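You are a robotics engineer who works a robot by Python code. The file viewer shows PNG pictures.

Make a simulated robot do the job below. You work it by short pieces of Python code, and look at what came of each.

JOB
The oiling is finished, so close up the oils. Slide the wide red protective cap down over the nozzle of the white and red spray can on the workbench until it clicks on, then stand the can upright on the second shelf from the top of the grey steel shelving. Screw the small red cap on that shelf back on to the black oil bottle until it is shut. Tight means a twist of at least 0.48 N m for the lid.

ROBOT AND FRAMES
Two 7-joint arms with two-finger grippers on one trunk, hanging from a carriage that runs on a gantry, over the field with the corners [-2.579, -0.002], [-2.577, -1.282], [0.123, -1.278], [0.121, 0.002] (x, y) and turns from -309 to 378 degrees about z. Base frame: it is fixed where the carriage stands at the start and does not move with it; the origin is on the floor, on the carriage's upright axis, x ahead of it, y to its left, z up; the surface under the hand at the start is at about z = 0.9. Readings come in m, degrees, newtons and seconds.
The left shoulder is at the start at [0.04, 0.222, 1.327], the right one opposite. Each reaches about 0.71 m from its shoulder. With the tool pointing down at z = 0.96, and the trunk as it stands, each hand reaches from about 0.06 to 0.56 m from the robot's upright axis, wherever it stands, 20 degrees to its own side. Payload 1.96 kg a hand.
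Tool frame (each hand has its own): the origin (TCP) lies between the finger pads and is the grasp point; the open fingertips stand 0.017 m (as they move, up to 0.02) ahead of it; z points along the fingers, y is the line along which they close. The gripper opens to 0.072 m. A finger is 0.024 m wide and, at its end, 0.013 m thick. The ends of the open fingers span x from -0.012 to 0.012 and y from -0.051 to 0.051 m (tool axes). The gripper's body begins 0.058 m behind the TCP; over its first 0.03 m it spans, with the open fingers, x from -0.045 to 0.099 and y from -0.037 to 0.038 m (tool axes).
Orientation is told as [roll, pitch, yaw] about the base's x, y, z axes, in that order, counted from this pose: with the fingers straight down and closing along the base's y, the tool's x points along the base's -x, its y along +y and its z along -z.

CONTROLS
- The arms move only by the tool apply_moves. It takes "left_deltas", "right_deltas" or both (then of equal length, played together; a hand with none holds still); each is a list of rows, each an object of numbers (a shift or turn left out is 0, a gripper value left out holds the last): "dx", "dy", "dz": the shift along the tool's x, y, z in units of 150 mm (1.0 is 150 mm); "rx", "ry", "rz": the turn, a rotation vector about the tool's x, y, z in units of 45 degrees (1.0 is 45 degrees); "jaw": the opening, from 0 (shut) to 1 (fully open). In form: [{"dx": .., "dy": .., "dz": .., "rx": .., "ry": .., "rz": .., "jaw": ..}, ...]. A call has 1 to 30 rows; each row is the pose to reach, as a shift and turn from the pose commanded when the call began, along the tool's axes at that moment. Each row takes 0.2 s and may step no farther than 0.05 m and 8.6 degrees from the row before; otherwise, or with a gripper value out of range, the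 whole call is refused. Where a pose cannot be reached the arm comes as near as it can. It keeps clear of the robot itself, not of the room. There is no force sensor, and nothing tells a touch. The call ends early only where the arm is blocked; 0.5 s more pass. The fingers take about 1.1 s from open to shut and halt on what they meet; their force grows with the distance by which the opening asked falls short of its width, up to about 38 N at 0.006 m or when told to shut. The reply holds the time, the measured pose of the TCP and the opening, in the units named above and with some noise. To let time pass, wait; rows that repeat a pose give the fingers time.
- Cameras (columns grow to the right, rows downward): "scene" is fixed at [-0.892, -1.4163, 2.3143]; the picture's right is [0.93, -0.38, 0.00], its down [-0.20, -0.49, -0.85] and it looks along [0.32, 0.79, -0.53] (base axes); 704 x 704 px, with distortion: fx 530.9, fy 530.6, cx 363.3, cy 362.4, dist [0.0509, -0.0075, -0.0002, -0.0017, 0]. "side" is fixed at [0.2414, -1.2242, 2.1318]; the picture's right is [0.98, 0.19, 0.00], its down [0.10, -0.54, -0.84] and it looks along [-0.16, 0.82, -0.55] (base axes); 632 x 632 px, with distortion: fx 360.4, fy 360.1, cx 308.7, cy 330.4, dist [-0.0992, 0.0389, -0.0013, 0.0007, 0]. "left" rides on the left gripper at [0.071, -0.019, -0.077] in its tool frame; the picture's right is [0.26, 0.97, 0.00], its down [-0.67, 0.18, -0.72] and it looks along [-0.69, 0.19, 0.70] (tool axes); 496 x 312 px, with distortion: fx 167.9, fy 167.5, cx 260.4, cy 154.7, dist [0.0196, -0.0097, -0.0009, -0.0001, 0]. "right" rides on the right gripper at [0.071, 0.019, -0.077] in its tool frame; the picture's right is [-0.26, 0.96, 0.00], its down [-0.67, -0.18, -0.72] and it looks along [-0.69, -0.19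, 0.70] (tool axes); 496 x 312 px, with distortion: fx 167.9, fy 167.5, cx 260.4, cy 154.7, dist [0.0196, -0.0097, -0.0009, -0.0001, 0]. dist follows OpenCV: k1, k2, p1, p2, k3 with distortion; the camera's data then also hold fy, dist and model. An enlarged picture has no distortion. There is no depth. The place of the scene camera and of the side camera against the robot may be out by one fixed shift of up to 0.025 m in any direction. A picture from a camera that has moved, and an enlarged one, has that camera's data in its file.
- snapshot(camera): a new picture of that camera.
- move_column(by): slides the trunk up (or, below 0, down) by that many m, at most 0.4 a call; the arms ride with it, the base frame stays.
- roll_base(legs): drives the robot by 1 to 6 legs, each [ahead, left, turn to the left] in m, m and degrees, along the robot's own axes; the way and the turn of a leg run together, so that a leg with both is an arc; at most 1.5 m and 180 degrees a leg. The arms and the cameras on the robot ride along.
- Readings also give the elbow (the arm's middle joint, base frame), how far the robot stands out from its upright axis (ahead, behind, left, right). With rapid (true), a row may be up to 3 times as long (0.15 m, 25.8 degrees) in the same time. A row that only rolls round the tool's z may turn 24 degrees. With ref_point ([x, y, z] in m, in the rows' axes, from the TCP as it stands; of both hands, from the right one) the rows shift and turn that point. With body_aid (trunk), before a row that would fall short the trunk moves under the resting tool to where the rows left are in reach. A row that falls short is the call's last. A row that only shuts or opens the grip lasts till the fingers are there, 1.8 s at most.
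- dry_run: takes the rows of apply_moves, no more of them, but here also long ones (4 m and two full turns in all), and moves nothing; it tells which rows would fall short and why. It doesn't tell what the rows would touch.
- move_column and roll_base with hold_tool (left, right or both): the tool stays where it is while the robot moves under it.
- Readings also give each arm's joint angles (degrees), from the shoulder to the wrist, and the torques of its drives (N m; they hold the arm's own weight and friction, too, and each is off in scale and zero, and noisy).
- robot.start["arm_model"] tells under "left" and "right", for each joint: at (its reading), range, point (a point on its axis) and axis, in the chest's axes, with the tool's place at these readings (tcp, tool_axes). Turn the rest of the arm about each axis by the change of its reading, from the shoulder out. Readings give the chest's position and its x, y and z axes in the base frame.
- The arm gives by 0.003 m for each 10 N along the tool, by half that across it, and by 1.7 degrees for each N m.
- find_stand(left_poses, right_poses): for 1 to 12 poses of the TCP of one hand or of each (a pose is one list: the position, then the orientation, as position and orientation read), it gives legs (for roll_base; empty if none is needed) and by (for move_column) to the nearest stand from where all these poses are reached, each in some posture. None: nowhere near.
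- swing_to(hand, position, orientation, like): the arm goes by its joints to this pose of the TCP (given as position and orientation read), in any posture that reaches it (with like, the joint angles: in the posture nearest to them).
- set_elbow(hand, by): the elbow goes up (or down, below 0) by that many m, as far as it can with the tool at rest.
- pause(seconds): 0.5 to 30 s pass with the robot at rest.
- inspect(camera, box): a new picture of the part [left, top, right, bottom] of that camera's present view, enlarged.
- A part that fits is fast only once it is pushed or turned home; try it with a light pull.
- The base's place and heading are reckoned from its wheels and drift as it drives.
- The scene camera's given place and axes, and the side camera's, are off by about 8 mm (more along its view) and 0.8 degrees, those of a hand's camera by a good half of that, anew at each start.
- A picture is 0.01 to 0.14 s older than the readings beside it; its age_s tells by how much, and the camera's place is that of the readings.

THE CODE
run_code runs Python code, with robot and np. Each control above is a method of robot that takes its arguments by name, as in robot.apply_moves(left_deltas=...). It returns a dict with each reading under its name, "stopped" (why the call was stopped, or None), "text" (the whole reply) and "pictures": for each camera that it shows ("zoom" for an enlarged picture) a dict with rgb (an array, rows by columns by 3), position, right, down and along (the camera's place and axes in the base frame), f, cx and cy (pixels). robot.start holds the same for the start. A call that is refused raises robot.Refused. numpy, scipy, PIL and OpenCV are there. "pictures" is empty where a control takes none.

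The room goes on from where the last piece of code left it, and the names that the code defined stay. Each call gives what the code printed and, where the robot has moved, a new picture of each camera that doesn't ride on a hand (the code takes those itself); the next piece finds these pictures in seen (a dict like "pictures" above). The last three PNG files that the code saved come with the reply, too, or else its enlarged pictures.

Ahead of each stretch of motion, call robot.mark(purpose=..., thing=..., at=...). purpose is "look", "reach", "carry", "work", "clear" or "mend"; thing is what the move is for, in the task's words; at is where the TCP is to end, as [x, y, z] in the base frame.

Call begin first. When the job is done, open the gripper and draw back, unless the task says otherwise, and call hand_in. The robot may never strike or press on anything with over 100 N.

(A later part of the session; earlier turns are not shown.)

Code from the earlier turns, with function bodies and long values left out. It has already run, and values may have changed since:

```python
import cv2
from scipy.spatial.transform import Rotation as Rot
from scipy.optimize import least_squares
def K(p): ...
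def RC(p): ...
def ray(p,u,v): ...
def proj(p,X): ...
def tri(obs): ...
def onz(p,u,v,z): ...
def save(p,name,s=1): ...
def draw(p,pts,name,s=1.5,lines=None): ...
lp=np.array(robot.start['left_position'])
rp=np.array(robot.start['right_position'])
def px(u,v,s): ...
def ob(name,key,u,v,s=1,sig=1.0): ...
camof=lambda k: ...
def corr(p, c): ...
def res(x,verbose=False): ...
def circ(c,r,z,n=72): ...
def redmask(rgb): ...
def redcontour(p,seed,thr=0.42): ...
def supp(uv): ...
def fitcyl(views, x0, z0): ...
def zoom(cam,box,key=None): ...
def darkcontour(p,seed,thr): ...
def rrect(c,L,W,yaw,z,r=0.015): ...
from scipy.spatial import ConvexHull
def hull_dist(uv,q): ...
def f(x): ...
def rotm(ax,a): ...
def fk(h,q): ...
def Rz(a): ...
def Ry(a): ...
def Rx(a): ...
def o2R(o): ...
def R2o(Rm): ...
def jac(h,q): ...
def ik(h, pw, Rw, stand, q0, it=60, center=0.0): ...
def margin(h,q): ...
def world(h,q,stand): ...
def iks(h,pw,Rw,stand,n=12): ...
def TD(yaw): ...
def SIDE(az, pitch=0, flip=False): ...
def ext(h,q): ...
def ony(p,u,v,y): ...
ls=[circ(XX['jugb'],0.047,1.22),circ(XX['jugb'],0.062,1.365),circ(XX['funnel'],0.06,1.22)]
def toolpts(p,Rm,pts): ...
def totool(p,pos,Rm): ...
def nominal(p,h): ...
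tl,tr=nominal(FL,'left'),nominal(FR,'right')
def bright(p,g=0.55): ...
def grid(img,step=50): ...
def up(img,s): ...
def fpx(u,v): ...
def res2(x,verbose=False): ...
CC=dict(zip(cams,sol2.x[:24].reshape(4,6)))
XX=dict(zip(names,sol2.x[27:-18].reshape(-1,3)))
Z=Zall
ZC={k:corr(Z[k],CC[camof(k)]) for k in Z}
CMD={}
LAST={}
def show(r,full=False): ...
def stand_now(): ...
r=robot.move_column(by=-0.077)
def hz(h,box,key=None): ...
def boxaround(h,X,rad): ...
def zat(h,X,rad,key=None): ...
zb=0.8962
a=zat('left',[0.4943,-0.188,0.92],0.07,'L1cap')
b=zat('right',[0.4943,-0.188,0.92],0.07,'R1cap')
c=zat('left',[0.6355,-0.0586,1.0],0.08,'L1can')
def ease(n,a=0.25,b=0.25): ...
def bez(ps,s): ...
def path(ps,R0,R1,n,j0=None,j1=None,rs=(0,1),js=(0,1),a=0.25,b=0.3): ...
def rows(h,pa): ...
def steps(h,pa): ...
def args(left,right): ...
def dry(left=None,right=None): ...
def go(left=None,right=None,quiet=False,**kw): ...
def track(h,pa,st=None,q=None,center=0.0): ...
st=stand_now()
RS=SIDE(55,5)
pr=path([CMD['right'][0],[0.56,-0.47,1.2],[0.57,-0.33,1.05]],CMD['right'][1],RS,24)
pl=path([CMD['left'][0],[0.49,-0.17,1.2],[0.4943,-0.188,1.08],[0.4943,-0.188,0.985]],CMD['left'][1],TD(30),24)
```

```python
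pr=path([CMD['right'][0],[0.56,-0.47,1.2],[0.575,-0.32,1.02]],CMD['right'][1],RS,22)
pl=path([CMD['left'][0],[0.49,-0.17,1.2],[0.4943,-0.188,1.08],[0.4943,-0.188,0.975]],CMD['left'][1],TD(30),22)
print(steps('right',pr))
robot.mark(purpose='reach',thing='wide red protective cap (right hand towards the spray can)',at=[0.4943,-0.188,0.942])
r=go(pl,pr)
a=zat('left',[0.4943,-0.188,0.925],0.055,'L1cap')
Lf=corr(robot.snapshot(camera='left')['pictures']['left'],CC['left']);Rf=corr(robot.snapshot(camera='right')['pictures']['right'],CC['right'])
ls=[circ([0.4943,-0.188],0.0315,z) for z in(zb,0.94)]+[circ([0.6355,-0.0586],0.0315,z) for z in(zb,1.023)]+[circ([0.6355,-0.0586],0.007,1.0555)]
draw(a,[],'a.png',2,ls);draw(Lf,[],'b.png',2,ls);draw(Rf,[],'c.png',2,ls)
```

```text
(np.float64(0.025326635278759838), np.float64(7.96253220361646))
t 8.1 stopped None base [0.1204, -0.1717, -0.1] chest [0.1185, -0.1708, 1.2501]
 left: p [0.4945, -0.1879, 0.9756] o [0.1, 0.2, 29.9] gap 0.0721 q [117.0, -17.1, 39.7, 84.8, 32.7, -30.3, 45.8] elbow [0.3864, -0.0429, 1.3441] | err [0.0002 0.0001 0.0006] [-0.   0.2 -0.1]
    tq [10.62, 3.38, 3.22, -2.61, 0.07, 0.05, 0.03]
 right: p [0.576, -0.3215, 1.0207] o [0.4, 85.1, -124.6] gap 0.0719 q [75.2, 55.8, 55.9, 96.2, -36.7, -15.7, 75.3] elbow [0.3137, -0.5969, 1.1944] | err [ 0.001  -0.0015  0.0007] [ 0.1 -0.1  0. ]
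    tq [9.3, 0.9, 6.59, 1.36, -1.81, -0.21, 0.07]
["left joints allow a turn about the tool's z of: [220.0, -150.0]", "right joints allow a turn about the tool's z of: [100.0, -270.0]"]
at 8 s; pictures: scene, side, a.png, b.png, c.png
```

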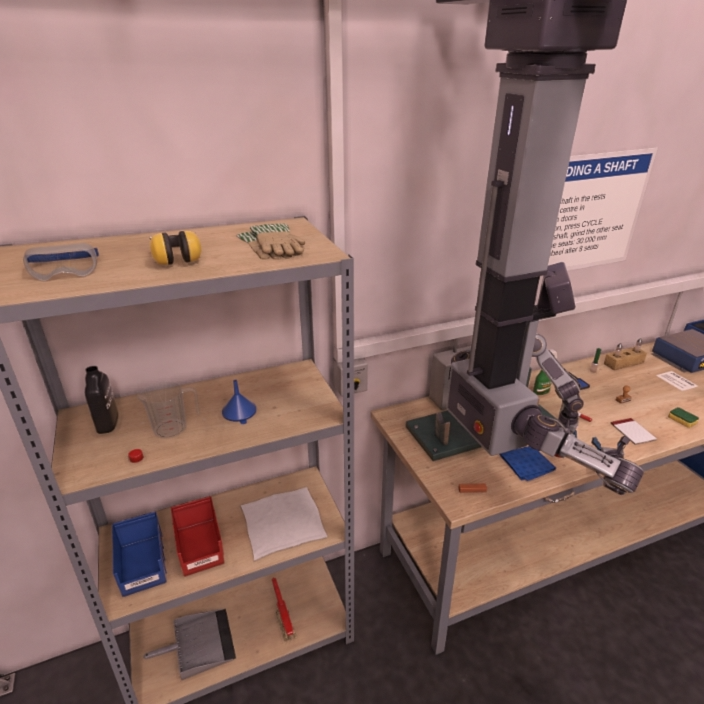

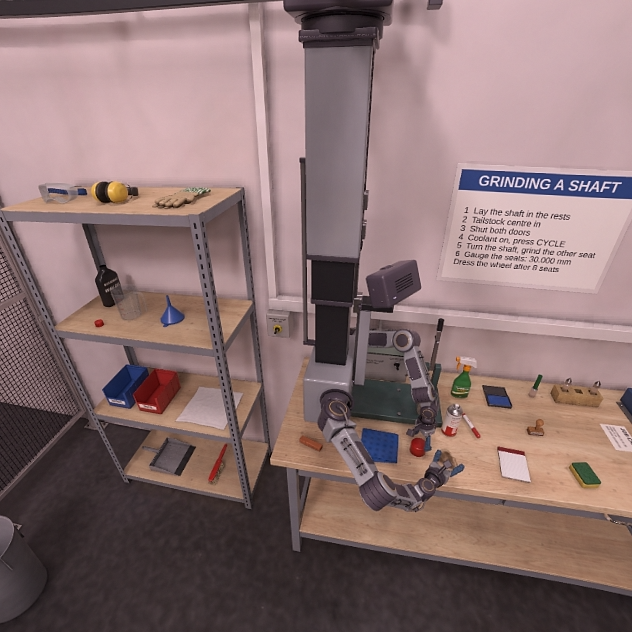

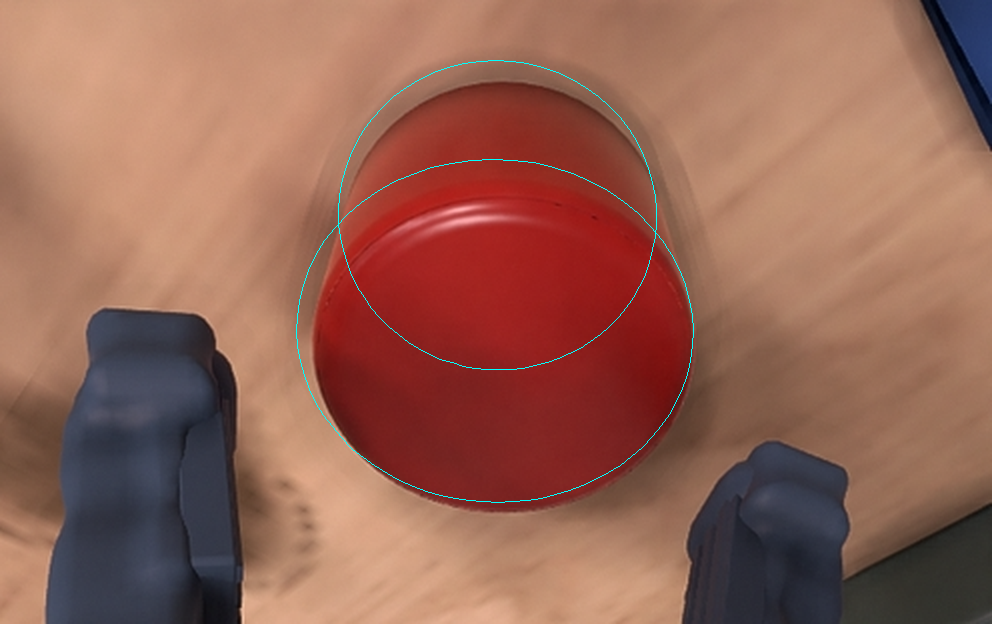

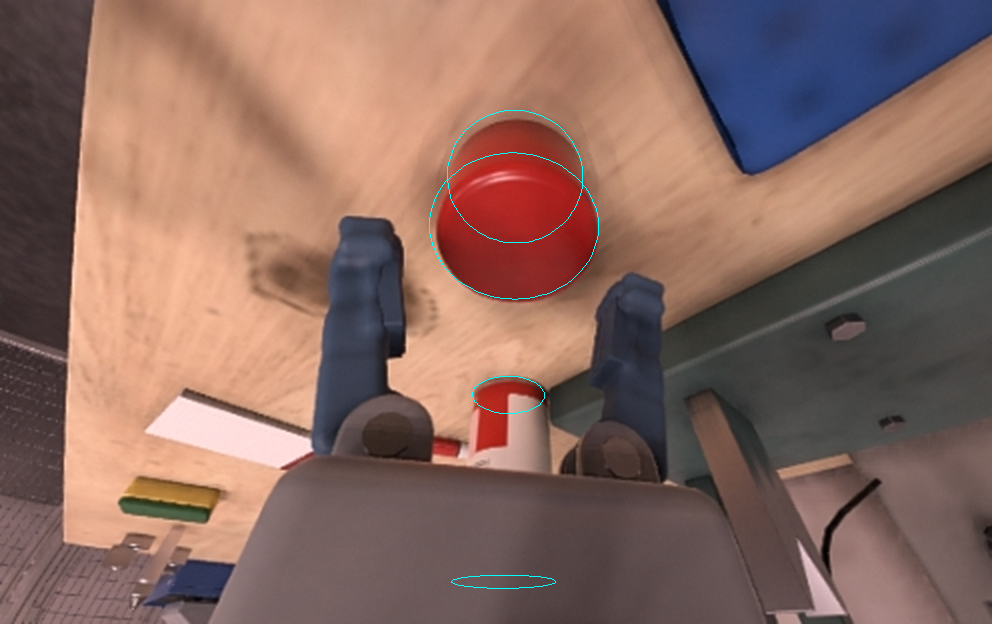

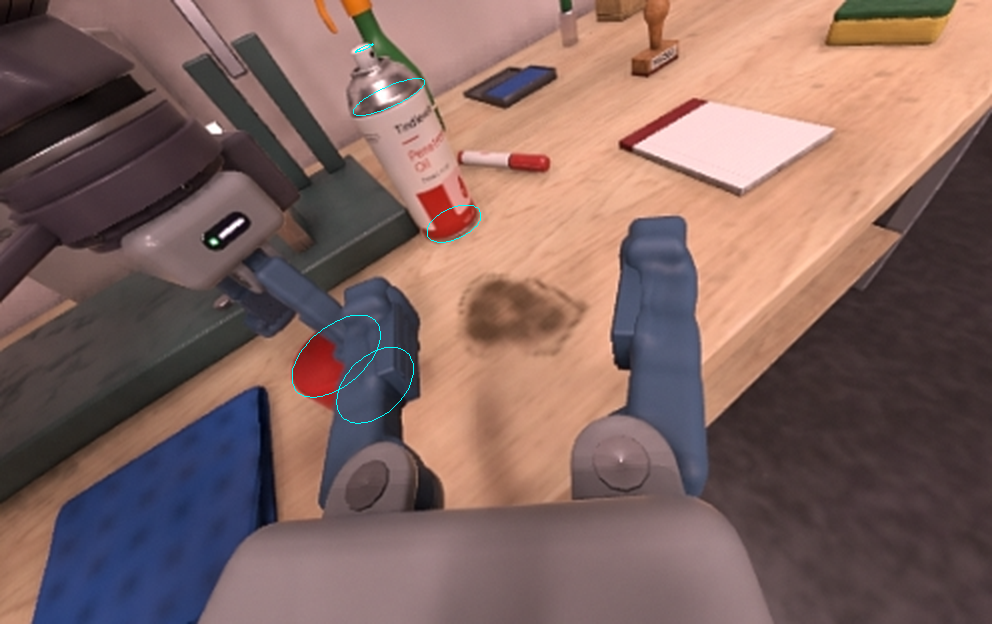

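```python
from scipy.ndimage import map_coordinates
MOUNT={'left':np.array([0.071,-0.019,-0.077]),'right':np.array([0.071,0.019,-0.077])}
def edgefit(views,model,x0,scale,rng_=(10,5,3),mask=None,chan=None,prior=None):
    # model(x)-> 3D points whose hull is the outline
    x=np.array(x0,float)
    for w in rng_:
        Q=[]
        for p in views:
            uv=proj(p,model(x));h=ConvexHull(uv);pg=uv[h.vertices];pg=np.r_[pg,pg[:1]]
            L=np.r_[0,np.cumsum(np.linalg.norm(np.diff(pg,axis=0),axis=1))];s=np.linspace(0,L[-1],90,endpoint=False)
            c=np.c_[np.interp(s,L,pg[:,0]),np.interp(s,L,pg[:,1])];t=np.roll(c,-1,0)-np.roll(c,1,0);t/=np.linalg.norm(t,axis=1)[:,None];nn=np.c_[t[:,1],-t[:,0]]
            im=cv2.GaussianBlur(p['rgb'].astype(float),(0,0),0.8);d=np.arange(-w,w+.01,0.25);q=[]
            for ci,ni in zip(c,nn):
                if not(w<ci[0]<im.shape[1]-w and w<ci[1]<im.shape[0]-w) or (mask and not mask(p,ci)):continue
                pp=ci+d[:,None]*ni;v=np.array([map_coordinates(im[...,k],[pp[:,1],pp[:,0]],order=1) for k in range(3)]).T
                g=np.linalg.norm(np.gradient(np.log(v+15),axis=0),axis=1);q.append(pp[g.argmax()])
            Q.append(np.array(q))
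        f=lambda x:np.concatenate([hull_dist(proj(p,model(x)),q) for p,q in zip(views,Q)]+([prior(x)] if prior else []))
        s=least_squares(f,x,loss='cauchy',x_scale=scale,diff_step=None);x=s.x
    return x,np.median(np.abs(f(x))),Q
def rcyl(c,r,z0,z1,e=0.003):
    return np.vstack([circ(c,r,z0,48)]+[circ(c,r-e+e*np.cos(t),z1-e+e*np.sin(t),48) for t in np.radians([0,30,60,90])])
a=ZC['L1cap'];print('cam in tool',CMD['left'][1].T@(Z['L1cap']['position']-CMD['left'][0]))
x,e,Q=edgefit([a],lambda x:rcyl(x,x[2],zb,x[3]),[0.497,-0.1855,0.0305,0.94],0.01);print(x,e)
x2,e,Q2=edgefit([a],lambda x:rcyl(x,x[2],0.900,x[3]),[0.497,-0.1855,0.0305,0.94],0.01);print(x2,e)
for k in('L0','R0','scene_can','side_can'):
    print(k,edgefit([ZC[k]],lambda x:rcyl(x,x[2],zb,x[3]),[0.4943,-0.188,0.031,0.94],0.01,(5,3,2))[:2])
draw(a,[],'a.png',2,[circ(x,x[2],zb),circ(x,x[2],x[3]-0.003),circ(x,x[2]-0.003,x[3])])
c=zat('right',[0.6355,-0.0586,0.98],0.10,'R1can');draw(c,[],'b.png',2,ls)
d=zoom('side',[400,415,445,460],'side_c2');draw(d,toolpts(*CMD['left'],[[0,0.045,0.015],[0,-0.045,0.015]]),'c.png',1.3,ls)
```

```text
cam in tool [ 0.0685 -0.02   -0.0765]
[ 0.495  -0.1857  0.0305  0.9429] 0.5037719650792525
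[ 0.4936 -0.187   0.0297  0.9456] 0.4821219380713906
L0 (array([ 0.4954, -0.1874,  0.0316,  0.9419]), np.float64(0.26873550542529046))
R0 (array([ 0.4956, -0.1884,  0.0313,  0.9424]), np.float64(0.275466670548127))
scene_can (array([ 0.4948, -0.1882,  0.0317,  0.9405]), np.float64(0.2641641787978415))
side_can (array([ 0.4953, -0.1884,  0.0318,  0.9406]), np.float64(0.26442805846400574))
at 8 s; pictures: a.png, b.png, c.png
```

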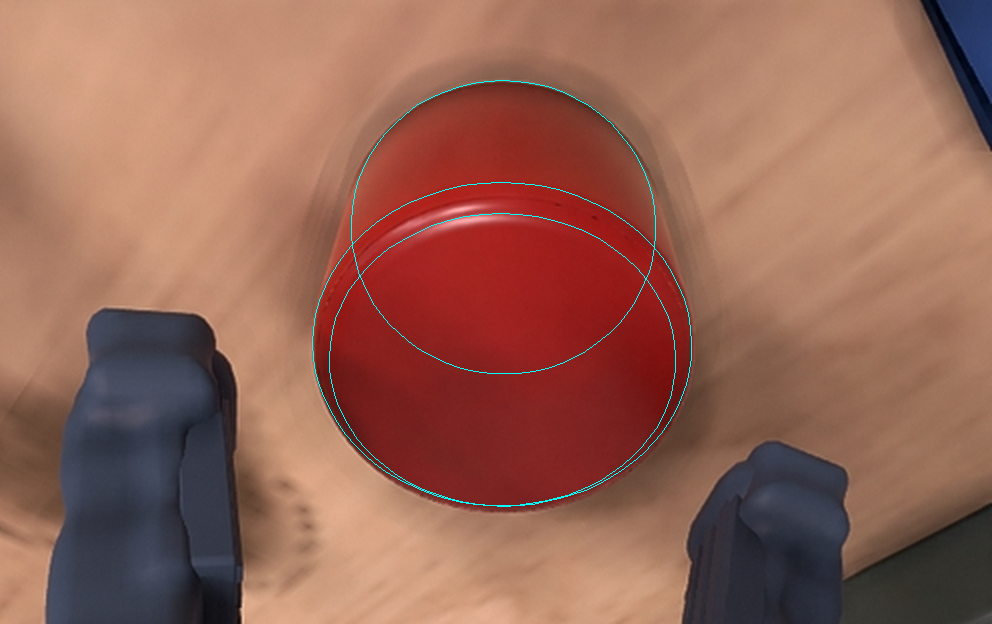

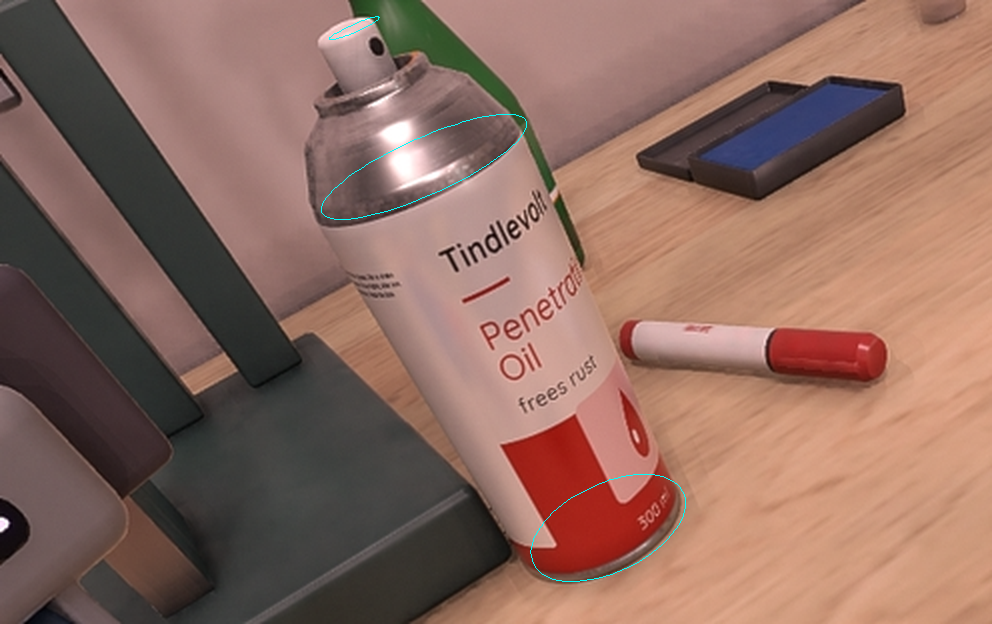

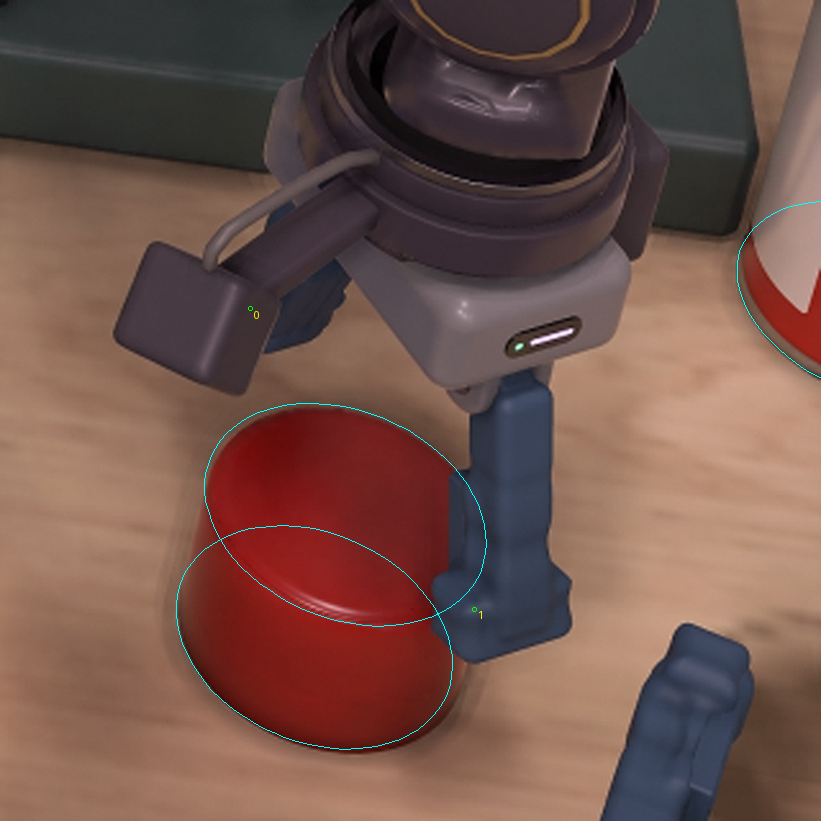

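```python
ledT={'left':o2R(robot.start['left_orientation']).T@(XX['ledL']-lp),'right':o2R(robot.start['right_orientation']).T@(XX['ledR']-rp)};print(ledT)
fpts=[ledT['left'],[0.0088,-0.0235,-0.0472],[0.0116,-0.051,0.012],[-0.0116,-0.051,0.012],[0.0116,0.051,0.012],[0.0116,-0.039,0.015],[0.0116,0.039,0.015]]
e_=zoom('scene',[535,395,605,465],'scene_c2');draw(e_,toolpts(*CMD['left'],fpts),'a.png',1.4,ls)
draw(d,toolpts(*CMD['left'],fpts),'b.png',1.3,ls)
g=zoom('right',[80,75,220,215],'R1lh');draw(g,toolpts(*CMD['left'],fpts),'c.png',2.5,ls)
print('right cam in tool',CMD['right'][1].T@(Z['R1lh']['position']-CMD['right'][0]))
```

```text
{'left': array([ 0.0042, -0.0363, -0.0674]), 'right': array([ 0.0055, -0.0355, -0.068 ])}
right cam in tool [ 0.071   0.0216 -0.0768]
at 8 s; pictures: a.png, b.png, c.png
```

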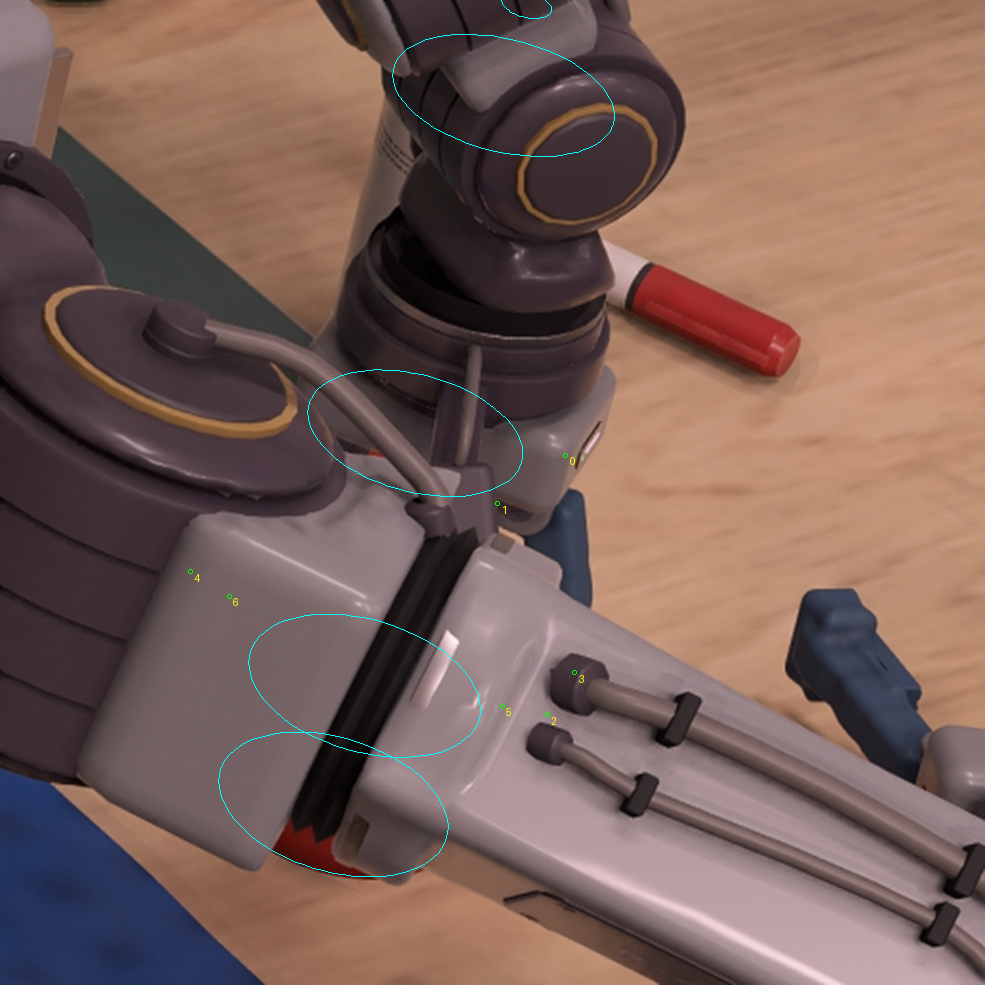

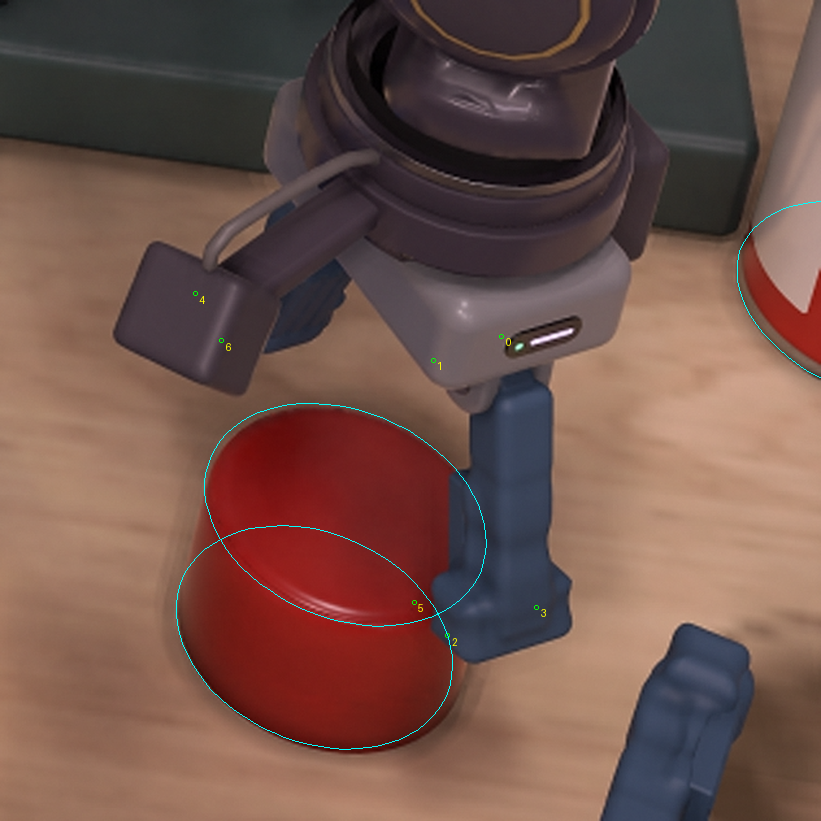

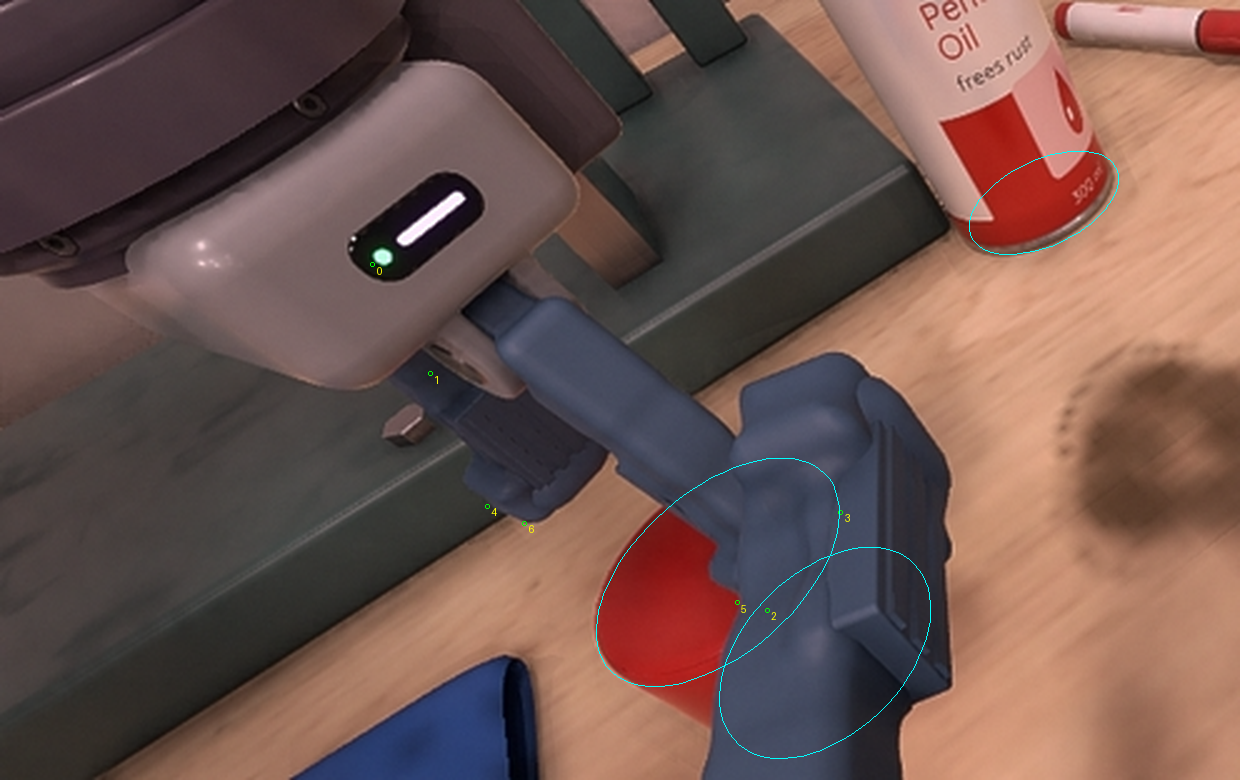

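```python
NOM={}
for h,p in(('left',tl),('right',tr)): NOM[h]=RC(p)
NOM['right']=NOM['left']*np.array([[-1,1,-1],[1,-1,1],[1,-1,1]])
NOM={h:Rot.from_matrix(NOM[h]).as_matrix() for h in NOM}
def intool(raw,h):
    q=dict(raw);q['position']=MOUNT[h].copy();q['right'],q['down'],q['along']=NOM[h];return corr(q,CC[h])
def atpose(raw,h,pose=None):
    p,Rm=pose or CMD[h];q=intool(raw,h);q['position']=p+Rm@q['position']
    for k in('right','down','along'):q[k]=Rm@q[k]
    return q
print(NOM['right'],RC(tr))
a=atpose(Z['L1cap'],'left')
for ee in(0.002,0.003):
    x,e,Q=edgefit([a],lambda x:rcyl(x,0.0316,x[2],x[3],ee),[0.494,-0.1855,0.893,0.938],0.01,(12,6,3));print(x,e)
draw(a,[],'a.png',2,[circ(x,0.0316,x[2]),circ(x,0.0316,x[3]-0.003),circ(x,0.0286,x[3])])
lw=toolpts(*CMD['left'],[ledT['left']])[0]
print('LED',tri([(d,*px(519,346,1.3)),(e_,*px(582,462,1.4))]),lw)
o,rr=ray(atpose(Z['R1lh'],'right'),*px(383,257,2.5));v=lw-o;print('R sees LED off',-(v-rr*(v@rr)))
def canmodel(x,r=0.0316): return np.vstack([circ(x,r,x[2]+0.002,48),circ(x,r,x[2]+0.126,48)])
c=atpose(Z['R1can'],'right')
x,e,Q=edgefit([c],canmodel,[0.632,-0.056,0.896],0.01,(6,4,2),mask=lambda p,ci:ci[1]>110);print('can',x,e)
draw(c,[],'b.png',2,[circ(x,0.0316,x[2]),circ(x,0.0316,x[2]+0.127),circ(x,0.007,x[2]+0.1593)])
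```

```text
[[-0.26    0.9656  0.0006]
 [-0.6742 -0.1811 -0.716 ]
 [-0.6913 -0.1865  0.6981]] [[-0.2634  0.9646 -0.0001]
 [-0.6719 -0.1835 -0.7175]
 [-0.6922 -0.1889  0.6965]]
[ 0.4946 -0.184   0.891   0.9387] 0.5098597247084626
[ 0.4945 -0.1841  0.8915  0.9396] 0.47043219963398997
LED (array([ 0.5122, -0.224 ,  1.0419]), [0.000773977956917935, 0.0007739779569178677]) [ 0.5088 -0.2215  1.0424]
R sees LED off [-0.0003 -0.0001 -0.0001]
can [ 0.6302 -0.0599  0.9003] 0.4299583328296137
at 8 s; pictures: a.png, b.png
```

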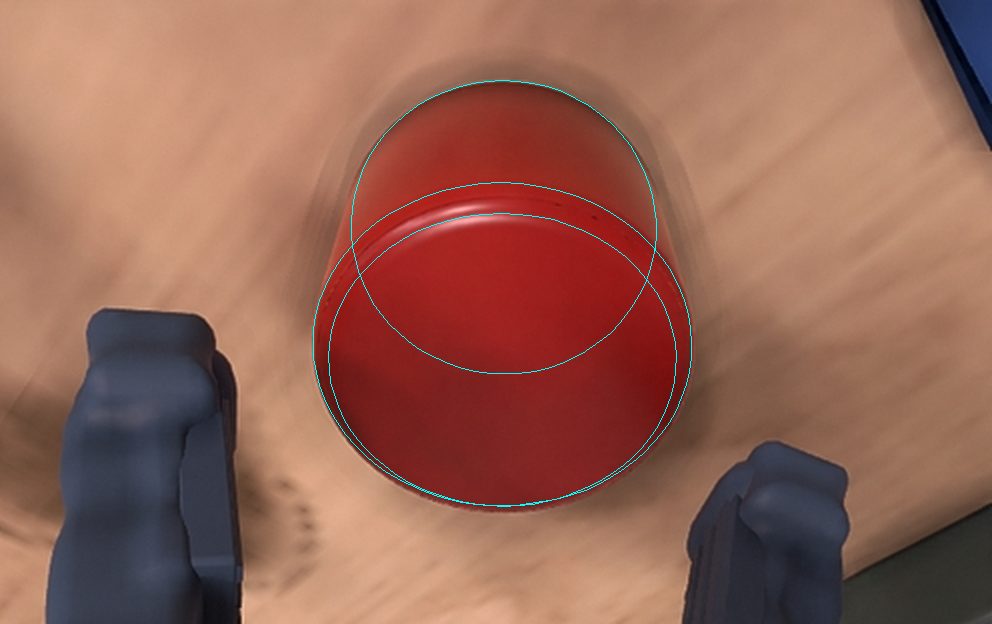

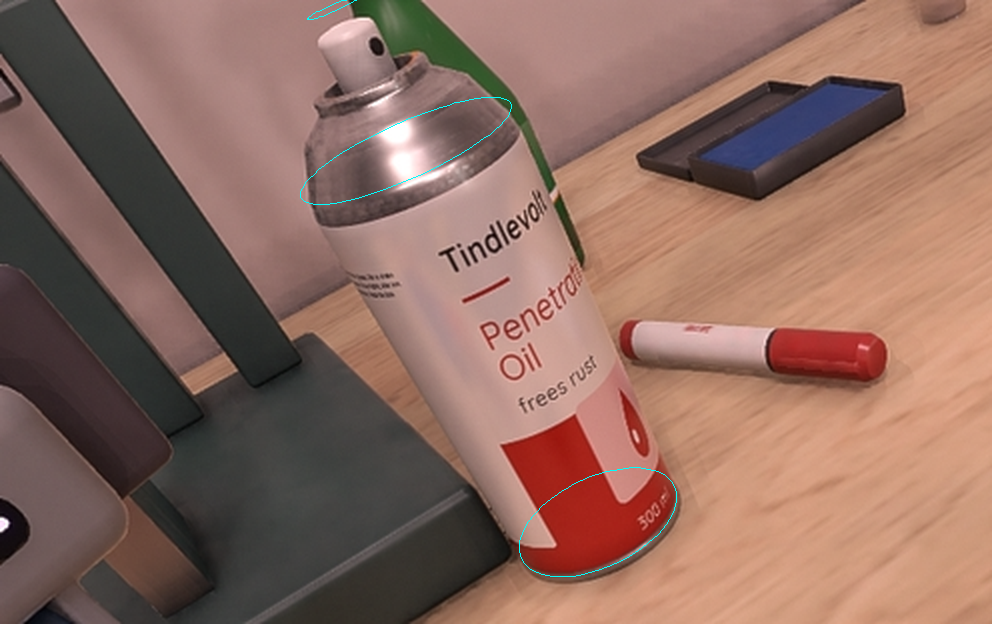

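```python
g0=np.array([0.4928,-0.1851,0.9422]);RL=TD(30)
pl=path([CMD['left'][0],g0+[0,0,0.028],g0+[0,0,0.015],g0],RL,RL,5)
pl+=[(g0,RL,0.0)]
robot.mark(purpose='reach',thing='wide red protective cap',at=g0.tolist())
r=go(pl)
raw=robot.inspect(camera='left',box=[170,70,380,235])['pictures']['zoom'];Z['L2']=raw
a=intool(raw,'left')
def tcyl(x,r=0.0313,hh=0.045,e=0.003):
    # x: centre of top in tool axes, tilt about x, tilt about y
    pts=rcyl([0,0],r,-hh,0,e)*[1,1,-1]
    return pts@Rot.from_rotvec([x[3],x[4],0]).as_matrix().T+x[:3]
draw(a,[],'a.png',2,[circ([0,0],0.0313,0.005),circ([0,0],0.0313,0.047)])
d=zoom('side',[400,415,445,460],'side_c3');save(d,'b.png')
```

```text
t 10.5 stopped None base [0.1204, -0.1717, -0.1] chest [0.1191, -0.1721, 1.2499]
 left: p [0.4941, -0.1837, 0.9427] o [0.1, 0.2, 29.9] gap 0.069 q [110.0, -16.5, 40.1, 82.0, 36.2, -25.8, 42.4] elbow [0.3947, -0.0403, 1.3154] | err [0.0013 0.0014 0.0005] [-0.   0.2 -0.1]
    tq [10.92, 1.48, 3.31, -2.11, -0.02, -0.02, 0.07]
 right: p [0.5761, -0.3213, 1.0209] o [0.6, 85.1, -124.2] gap 0.0719 q [75.3, 55.8, 55.9, 96.4, -36.7, -15.7, 75.2] elbow [0.3143, -0.5958, 1.1926] | err [ 0.0011 -0.0013  0.0009] [ 0.1 -0.1  0.2]
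    tq [9.53, 1.28, 6.45, 1.44, -1.7, -0.28, -0.01]
["left joints allow a turn about the tool's z of: [220.0, -160.0]"]
at 11 s; pictures: scene, side, a.png, b.png
```

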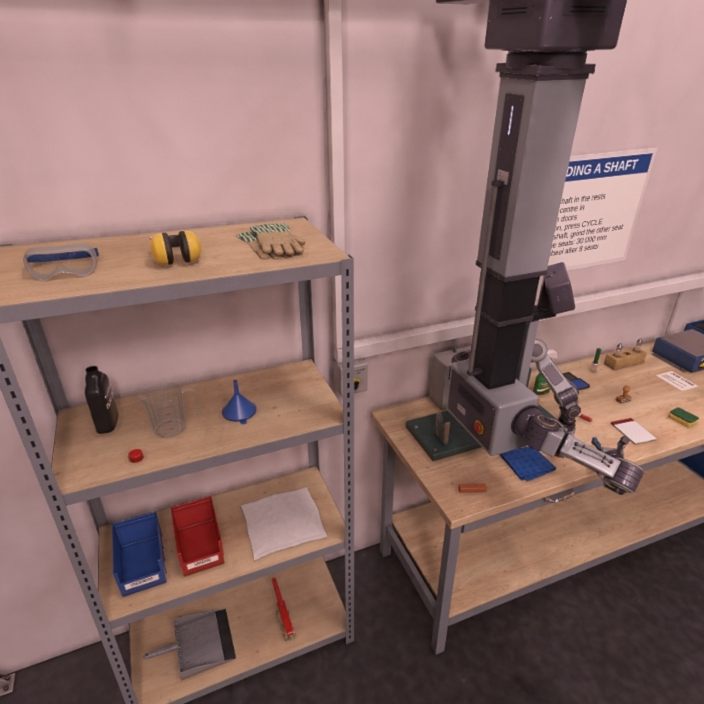

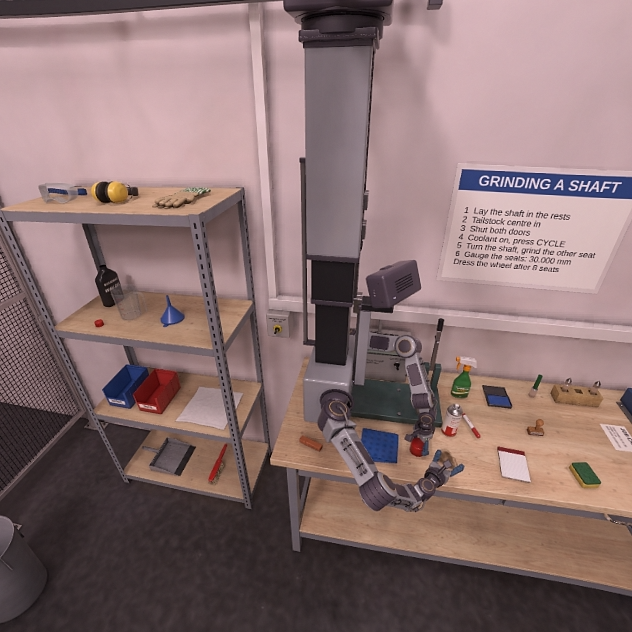

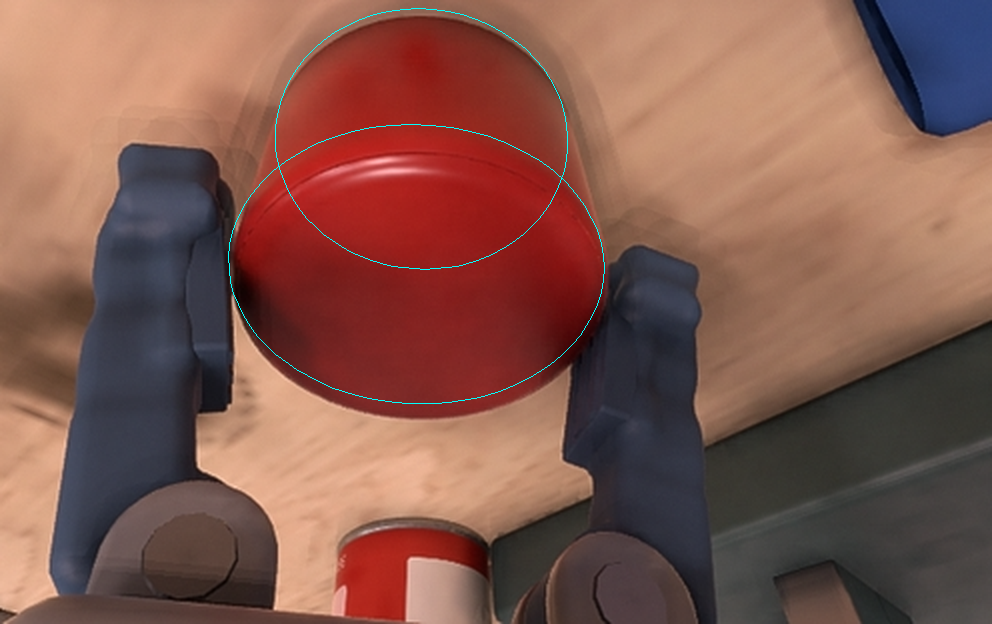

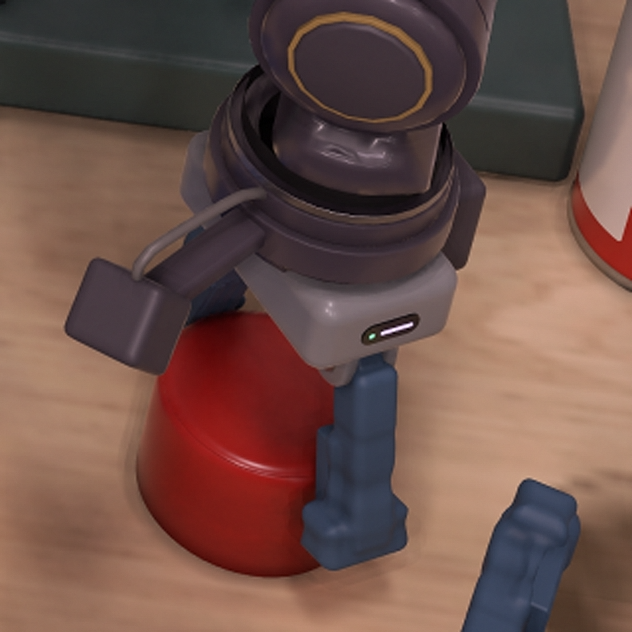

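```python
canp=np.array([0.6318,-0.0565]);dR=RS[:,2]
hov=np.array([*canp,1.128])
pl=path([g0,g0+[0,0,0.12],[0.55,-0.13,1.16],hov],RL,RL,11)
gR=np.array([*canp,0.975])-0.010*dR
pre=gR-0.052*dR
pr=[(CMD['right'][0],RS,None)]*4+path([CMD['right'][0],[0.565,-0.23,0.995],pre-0.05*dR,pre],RS,RS,10)
for i,x in enumerate(pr):
    l=pl[min(i,len(pl)-1)][0];camR=x[0]+RS@[0.085,0.02,-0.085];camL=l+RL@[0.085,-0.02,-0.085];c=l-[0,0,0.025]
    print(i,c.round(3),x[0].round(3),np.linalg.norm(camR-c).round(3),np.linalg.norm(x[0]-c).round(3),np.linalg.norm(camR-camL).round(3))
dry(pl,pr)
```

```text
0 [ 0.493 -0.185  0.928] [ 0.575 -0.32   1.02 ] 0.284 0.183 0.204
1 [ 0.495 -0.183  0.958] [ 0.575 -0.32   1.02 ] 0.267 0.17 0.196
2 [ 0.501 -0.177  0.994] [ 0.575 -0.32   1.02 ] 0.252 0.163 0.192
3 [ 0.511 -0.167  1.028] [ 0.575 -0.32   1.02 ] 0.245 0.166 0.196
4 [ 0.525 -0.154  1.057] [ 0.574 -0.31   1.017] 0.237 0.168 0.199
5 [ 0.542 -0.138  1.081] [ 0.572 -0.283  1.011] 0.221 0.164 0.194
6 [ 0.562 -0.12   1.098] [ 0.57  -0.252  1.003] 0.208 0.162 0.19
7 [ 0.585 -0.099  1.107] [ 0.57  -0.221  0.997] 0.202 0.165 0.189
8 [ 0.608 -0.078  1.109] [ 0.571 -0.193  0.992] 0.202 0.168 0.187
9 [ 0.625 -0.062  1.105] [ 0.575 -0.166  0.988] 0.197 0.165 0.181
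10 [ 0.632 -0.056  1.103] [ 0.58  -0.143  0.985] 0.182 0.155 0.171
11 [ 0.632 -0.056  1.103] [ 0.587 -0.123  0.982] 0.162 0.145 0.161
12 [ 0.632 -0.056  1.103] [ 0.594 -0.111  0.981] 0.148 0.139 0.156
13 [ 0.632 -0.056  1.103] [ 0.596 -0.107  0.98 ] 0.144 0.137 0.155
left 11 steps [0.0373 0.    ]
right 14 steps [0.0326 0.    ]
every row is in reach
at 11 s; pictures: scene, side
```

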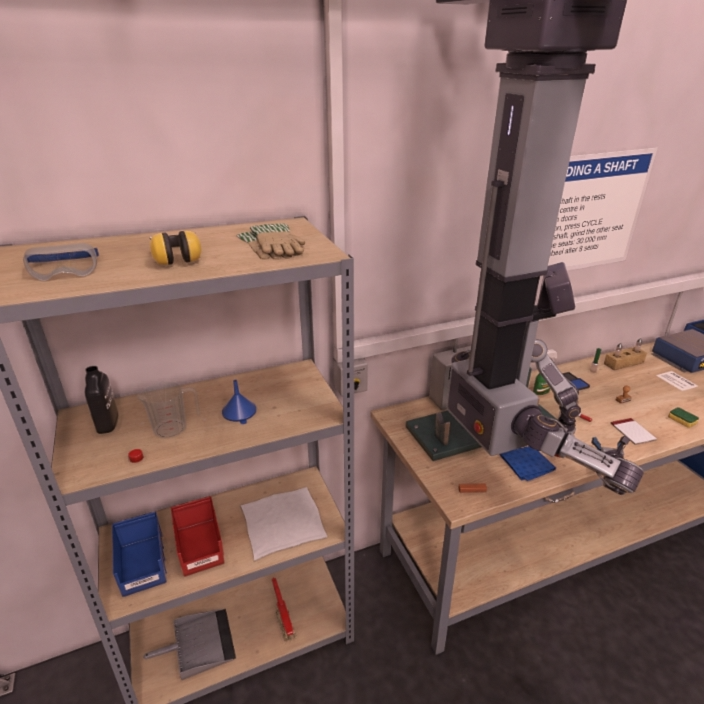

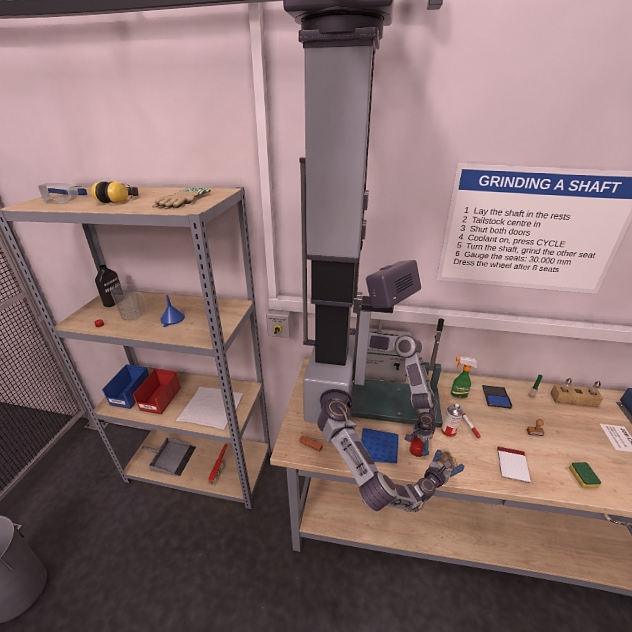

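```python
robot.mark(purpose='carry',thing='wide red protective cap (right hand reaches for the spray can)',at=hov.tolist())
r=go(pl,pr)
Z['L3']=robot.inspect(camera='left',box=[150,0,400,235])['pictures']['zoom']
Z['R3']=robot.inspect(camera='right',box=[130,0,390,230])['pictures']['zoom']
ls=[circ(canp,0.0316,z) for z in(zb,0.96,1.022)]+[circ(canp,0.007,1.0555),circ(canp,0.0313,hov[2]-0.003),circ(canp,0.0313,hov[2]-0.046)]
draw(atpose(Z['L3'],'left'),[],'a.png',2,ls);draw(atpose(Z['R3'],'right'),[],'b.png',2,ls)
d=zoom('side',[425,375,485,440],'side_c4');off=np.array([0.0034,-0.0025,0]);draw(d,[],'c.png',1.4,[l+off for l in ls])
```

```text
t 13.8 stopped None base [0.1204, -0.1717, -0.1] chest [0.1191, -0.1721, 1.2499]
 left: p [0.6328, -0.0571, 1.1282] o [0.1, 0.2, 29.9] gap 0.069 q [124.6, -8.1, 21.7, 56.0, 34.0, -65.6, 17.3] elbow [0.3837, 0.0055, 1.3773] | err [ 0.001  -0.0006  0.0002] [-0.   0.2 -0.1]
    tq [13.9, 1.99, 0.93, -4.5, -0.02, -0.02, 0.06]
 right: p [0.5975, -0.1078, 0.9807] o [0.5, 85.3, -124.4] gap 0.0719 q [64.6, 17.2, 63.8, 75.1, -34.7, 4.4, 74.9] elbow [0.3857, -0.4462, 1.1284] | err [ 0.0011 -0.0007  0.0003] [ 0.2 -0.2  0.1]
    tq [11.7, -1.4, 6.7, 1.22, -1.65, -0.18, 0.06]
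["left joints allow a turn about the tool's z of: [280.0, -190.0]", "right joints allow a turn about the tool's z of: [150.0, -300.0]"]
at 14 s; pictures: scene, side, a.png, b.png, c.png
```

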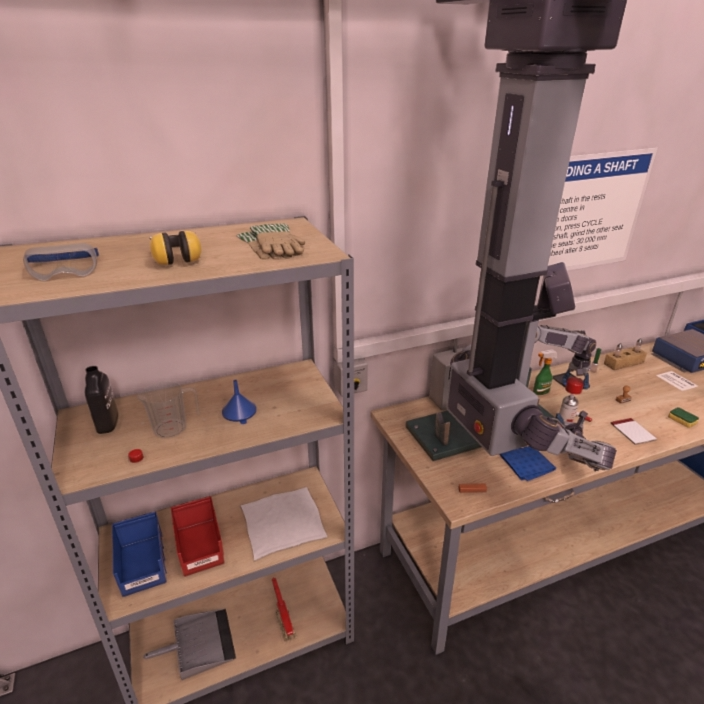

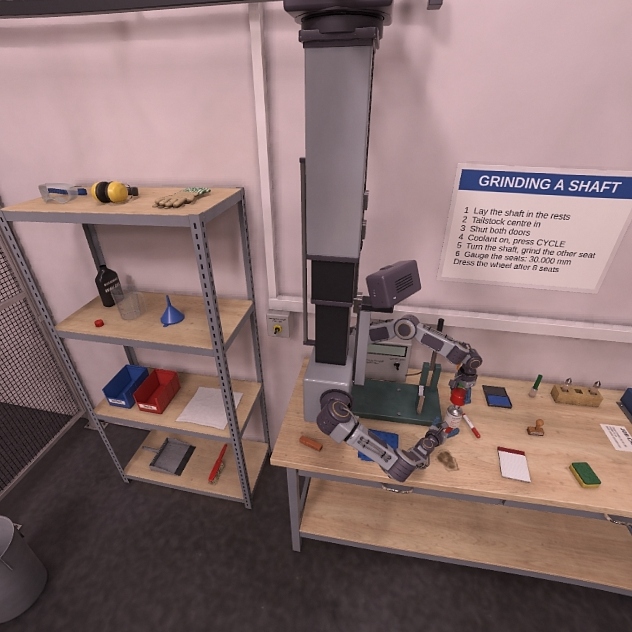

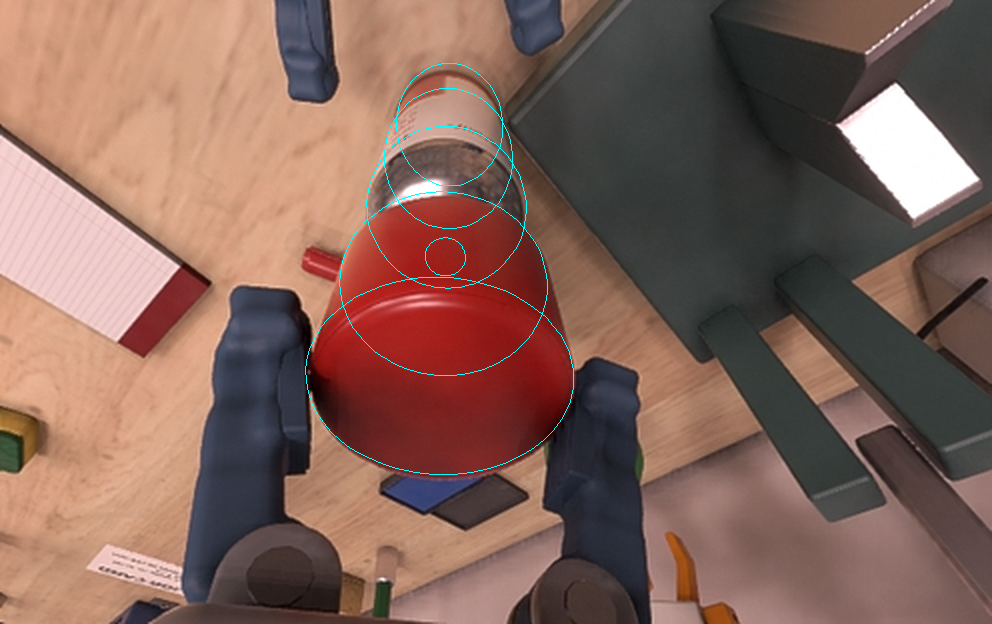

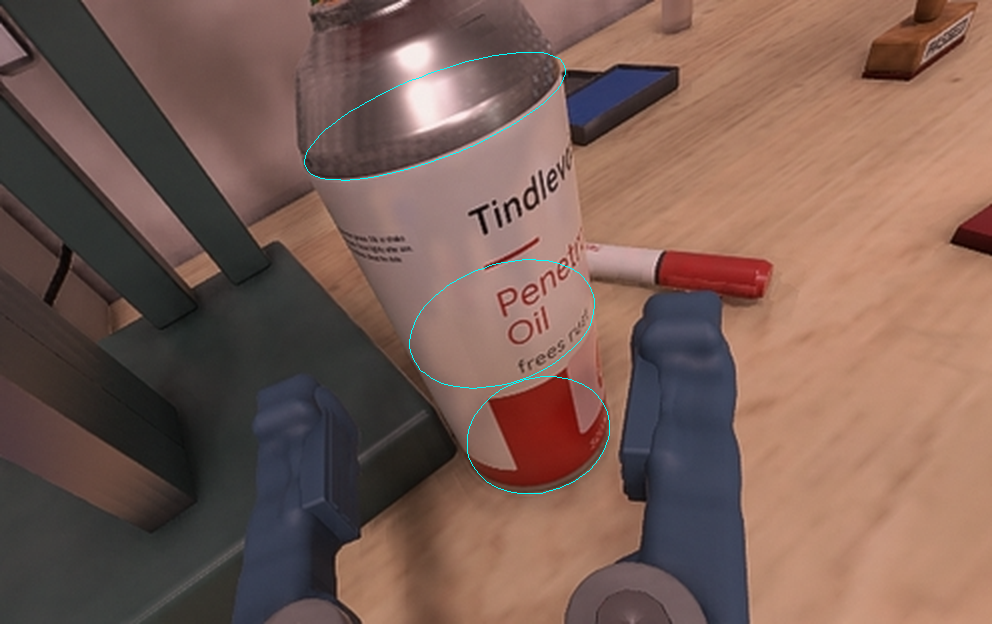

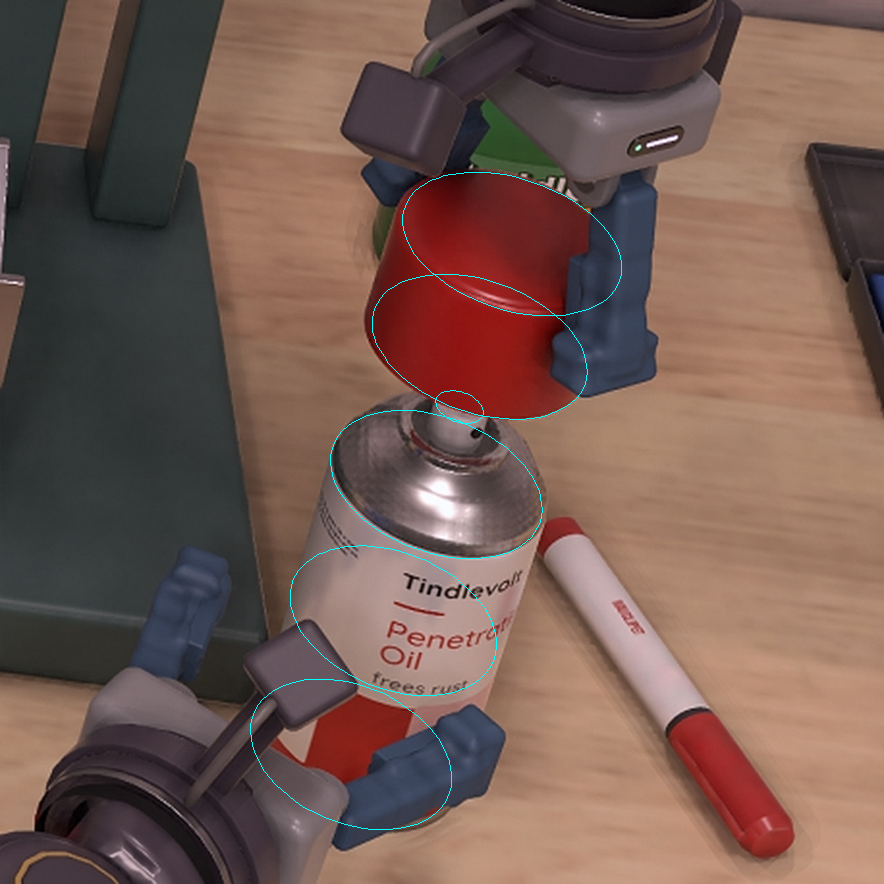

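```python
c=atpose(Z['R3'],'right')
x,e,Q=edgefit([c],canmodel,[0.6318,-0.0565,0.897],0.01,(5,3,2),mask=lambda p,ci:ci[1]>90);print('can by right cam',x,e, RS.T@(np.r_[x[:2],0.975]-np.r_[canp,0.975]))
c2=atpose(Z['L3'],'left')
x2,e,Q=edgefit([c2],lambda x:canmodel([x[0],x[1],zb]),[0.6325,-0.056],0.01,(4,3,2),mask=lambda p,ci:ci[1]<95);print('can by left cam',x2,e)
xs,e,Q=edgefit([ZC['side_can'],ZC['scene_can']],lambda x:canmodel([x[0],x[1],zb],x[2]),[0.6355,-0.0586,0.0316],0.01,(5,3,2),mask=lambda p,ci:ci[1]>240);print('can by fixed',xs,e)
```

```text
can by right cam [ 0.6315 -0.0557  0.9002] 0.280641497608471 [ 0.     -0.0007  0.0004]
can by left cam [ 0.6351 -0.0554] 0.8220177489890546
can by fixed [ 0.6377 -0.0568  0.0319] 0.6810778082748357
at 14 s; pictures: none, as the robot has not moved
```

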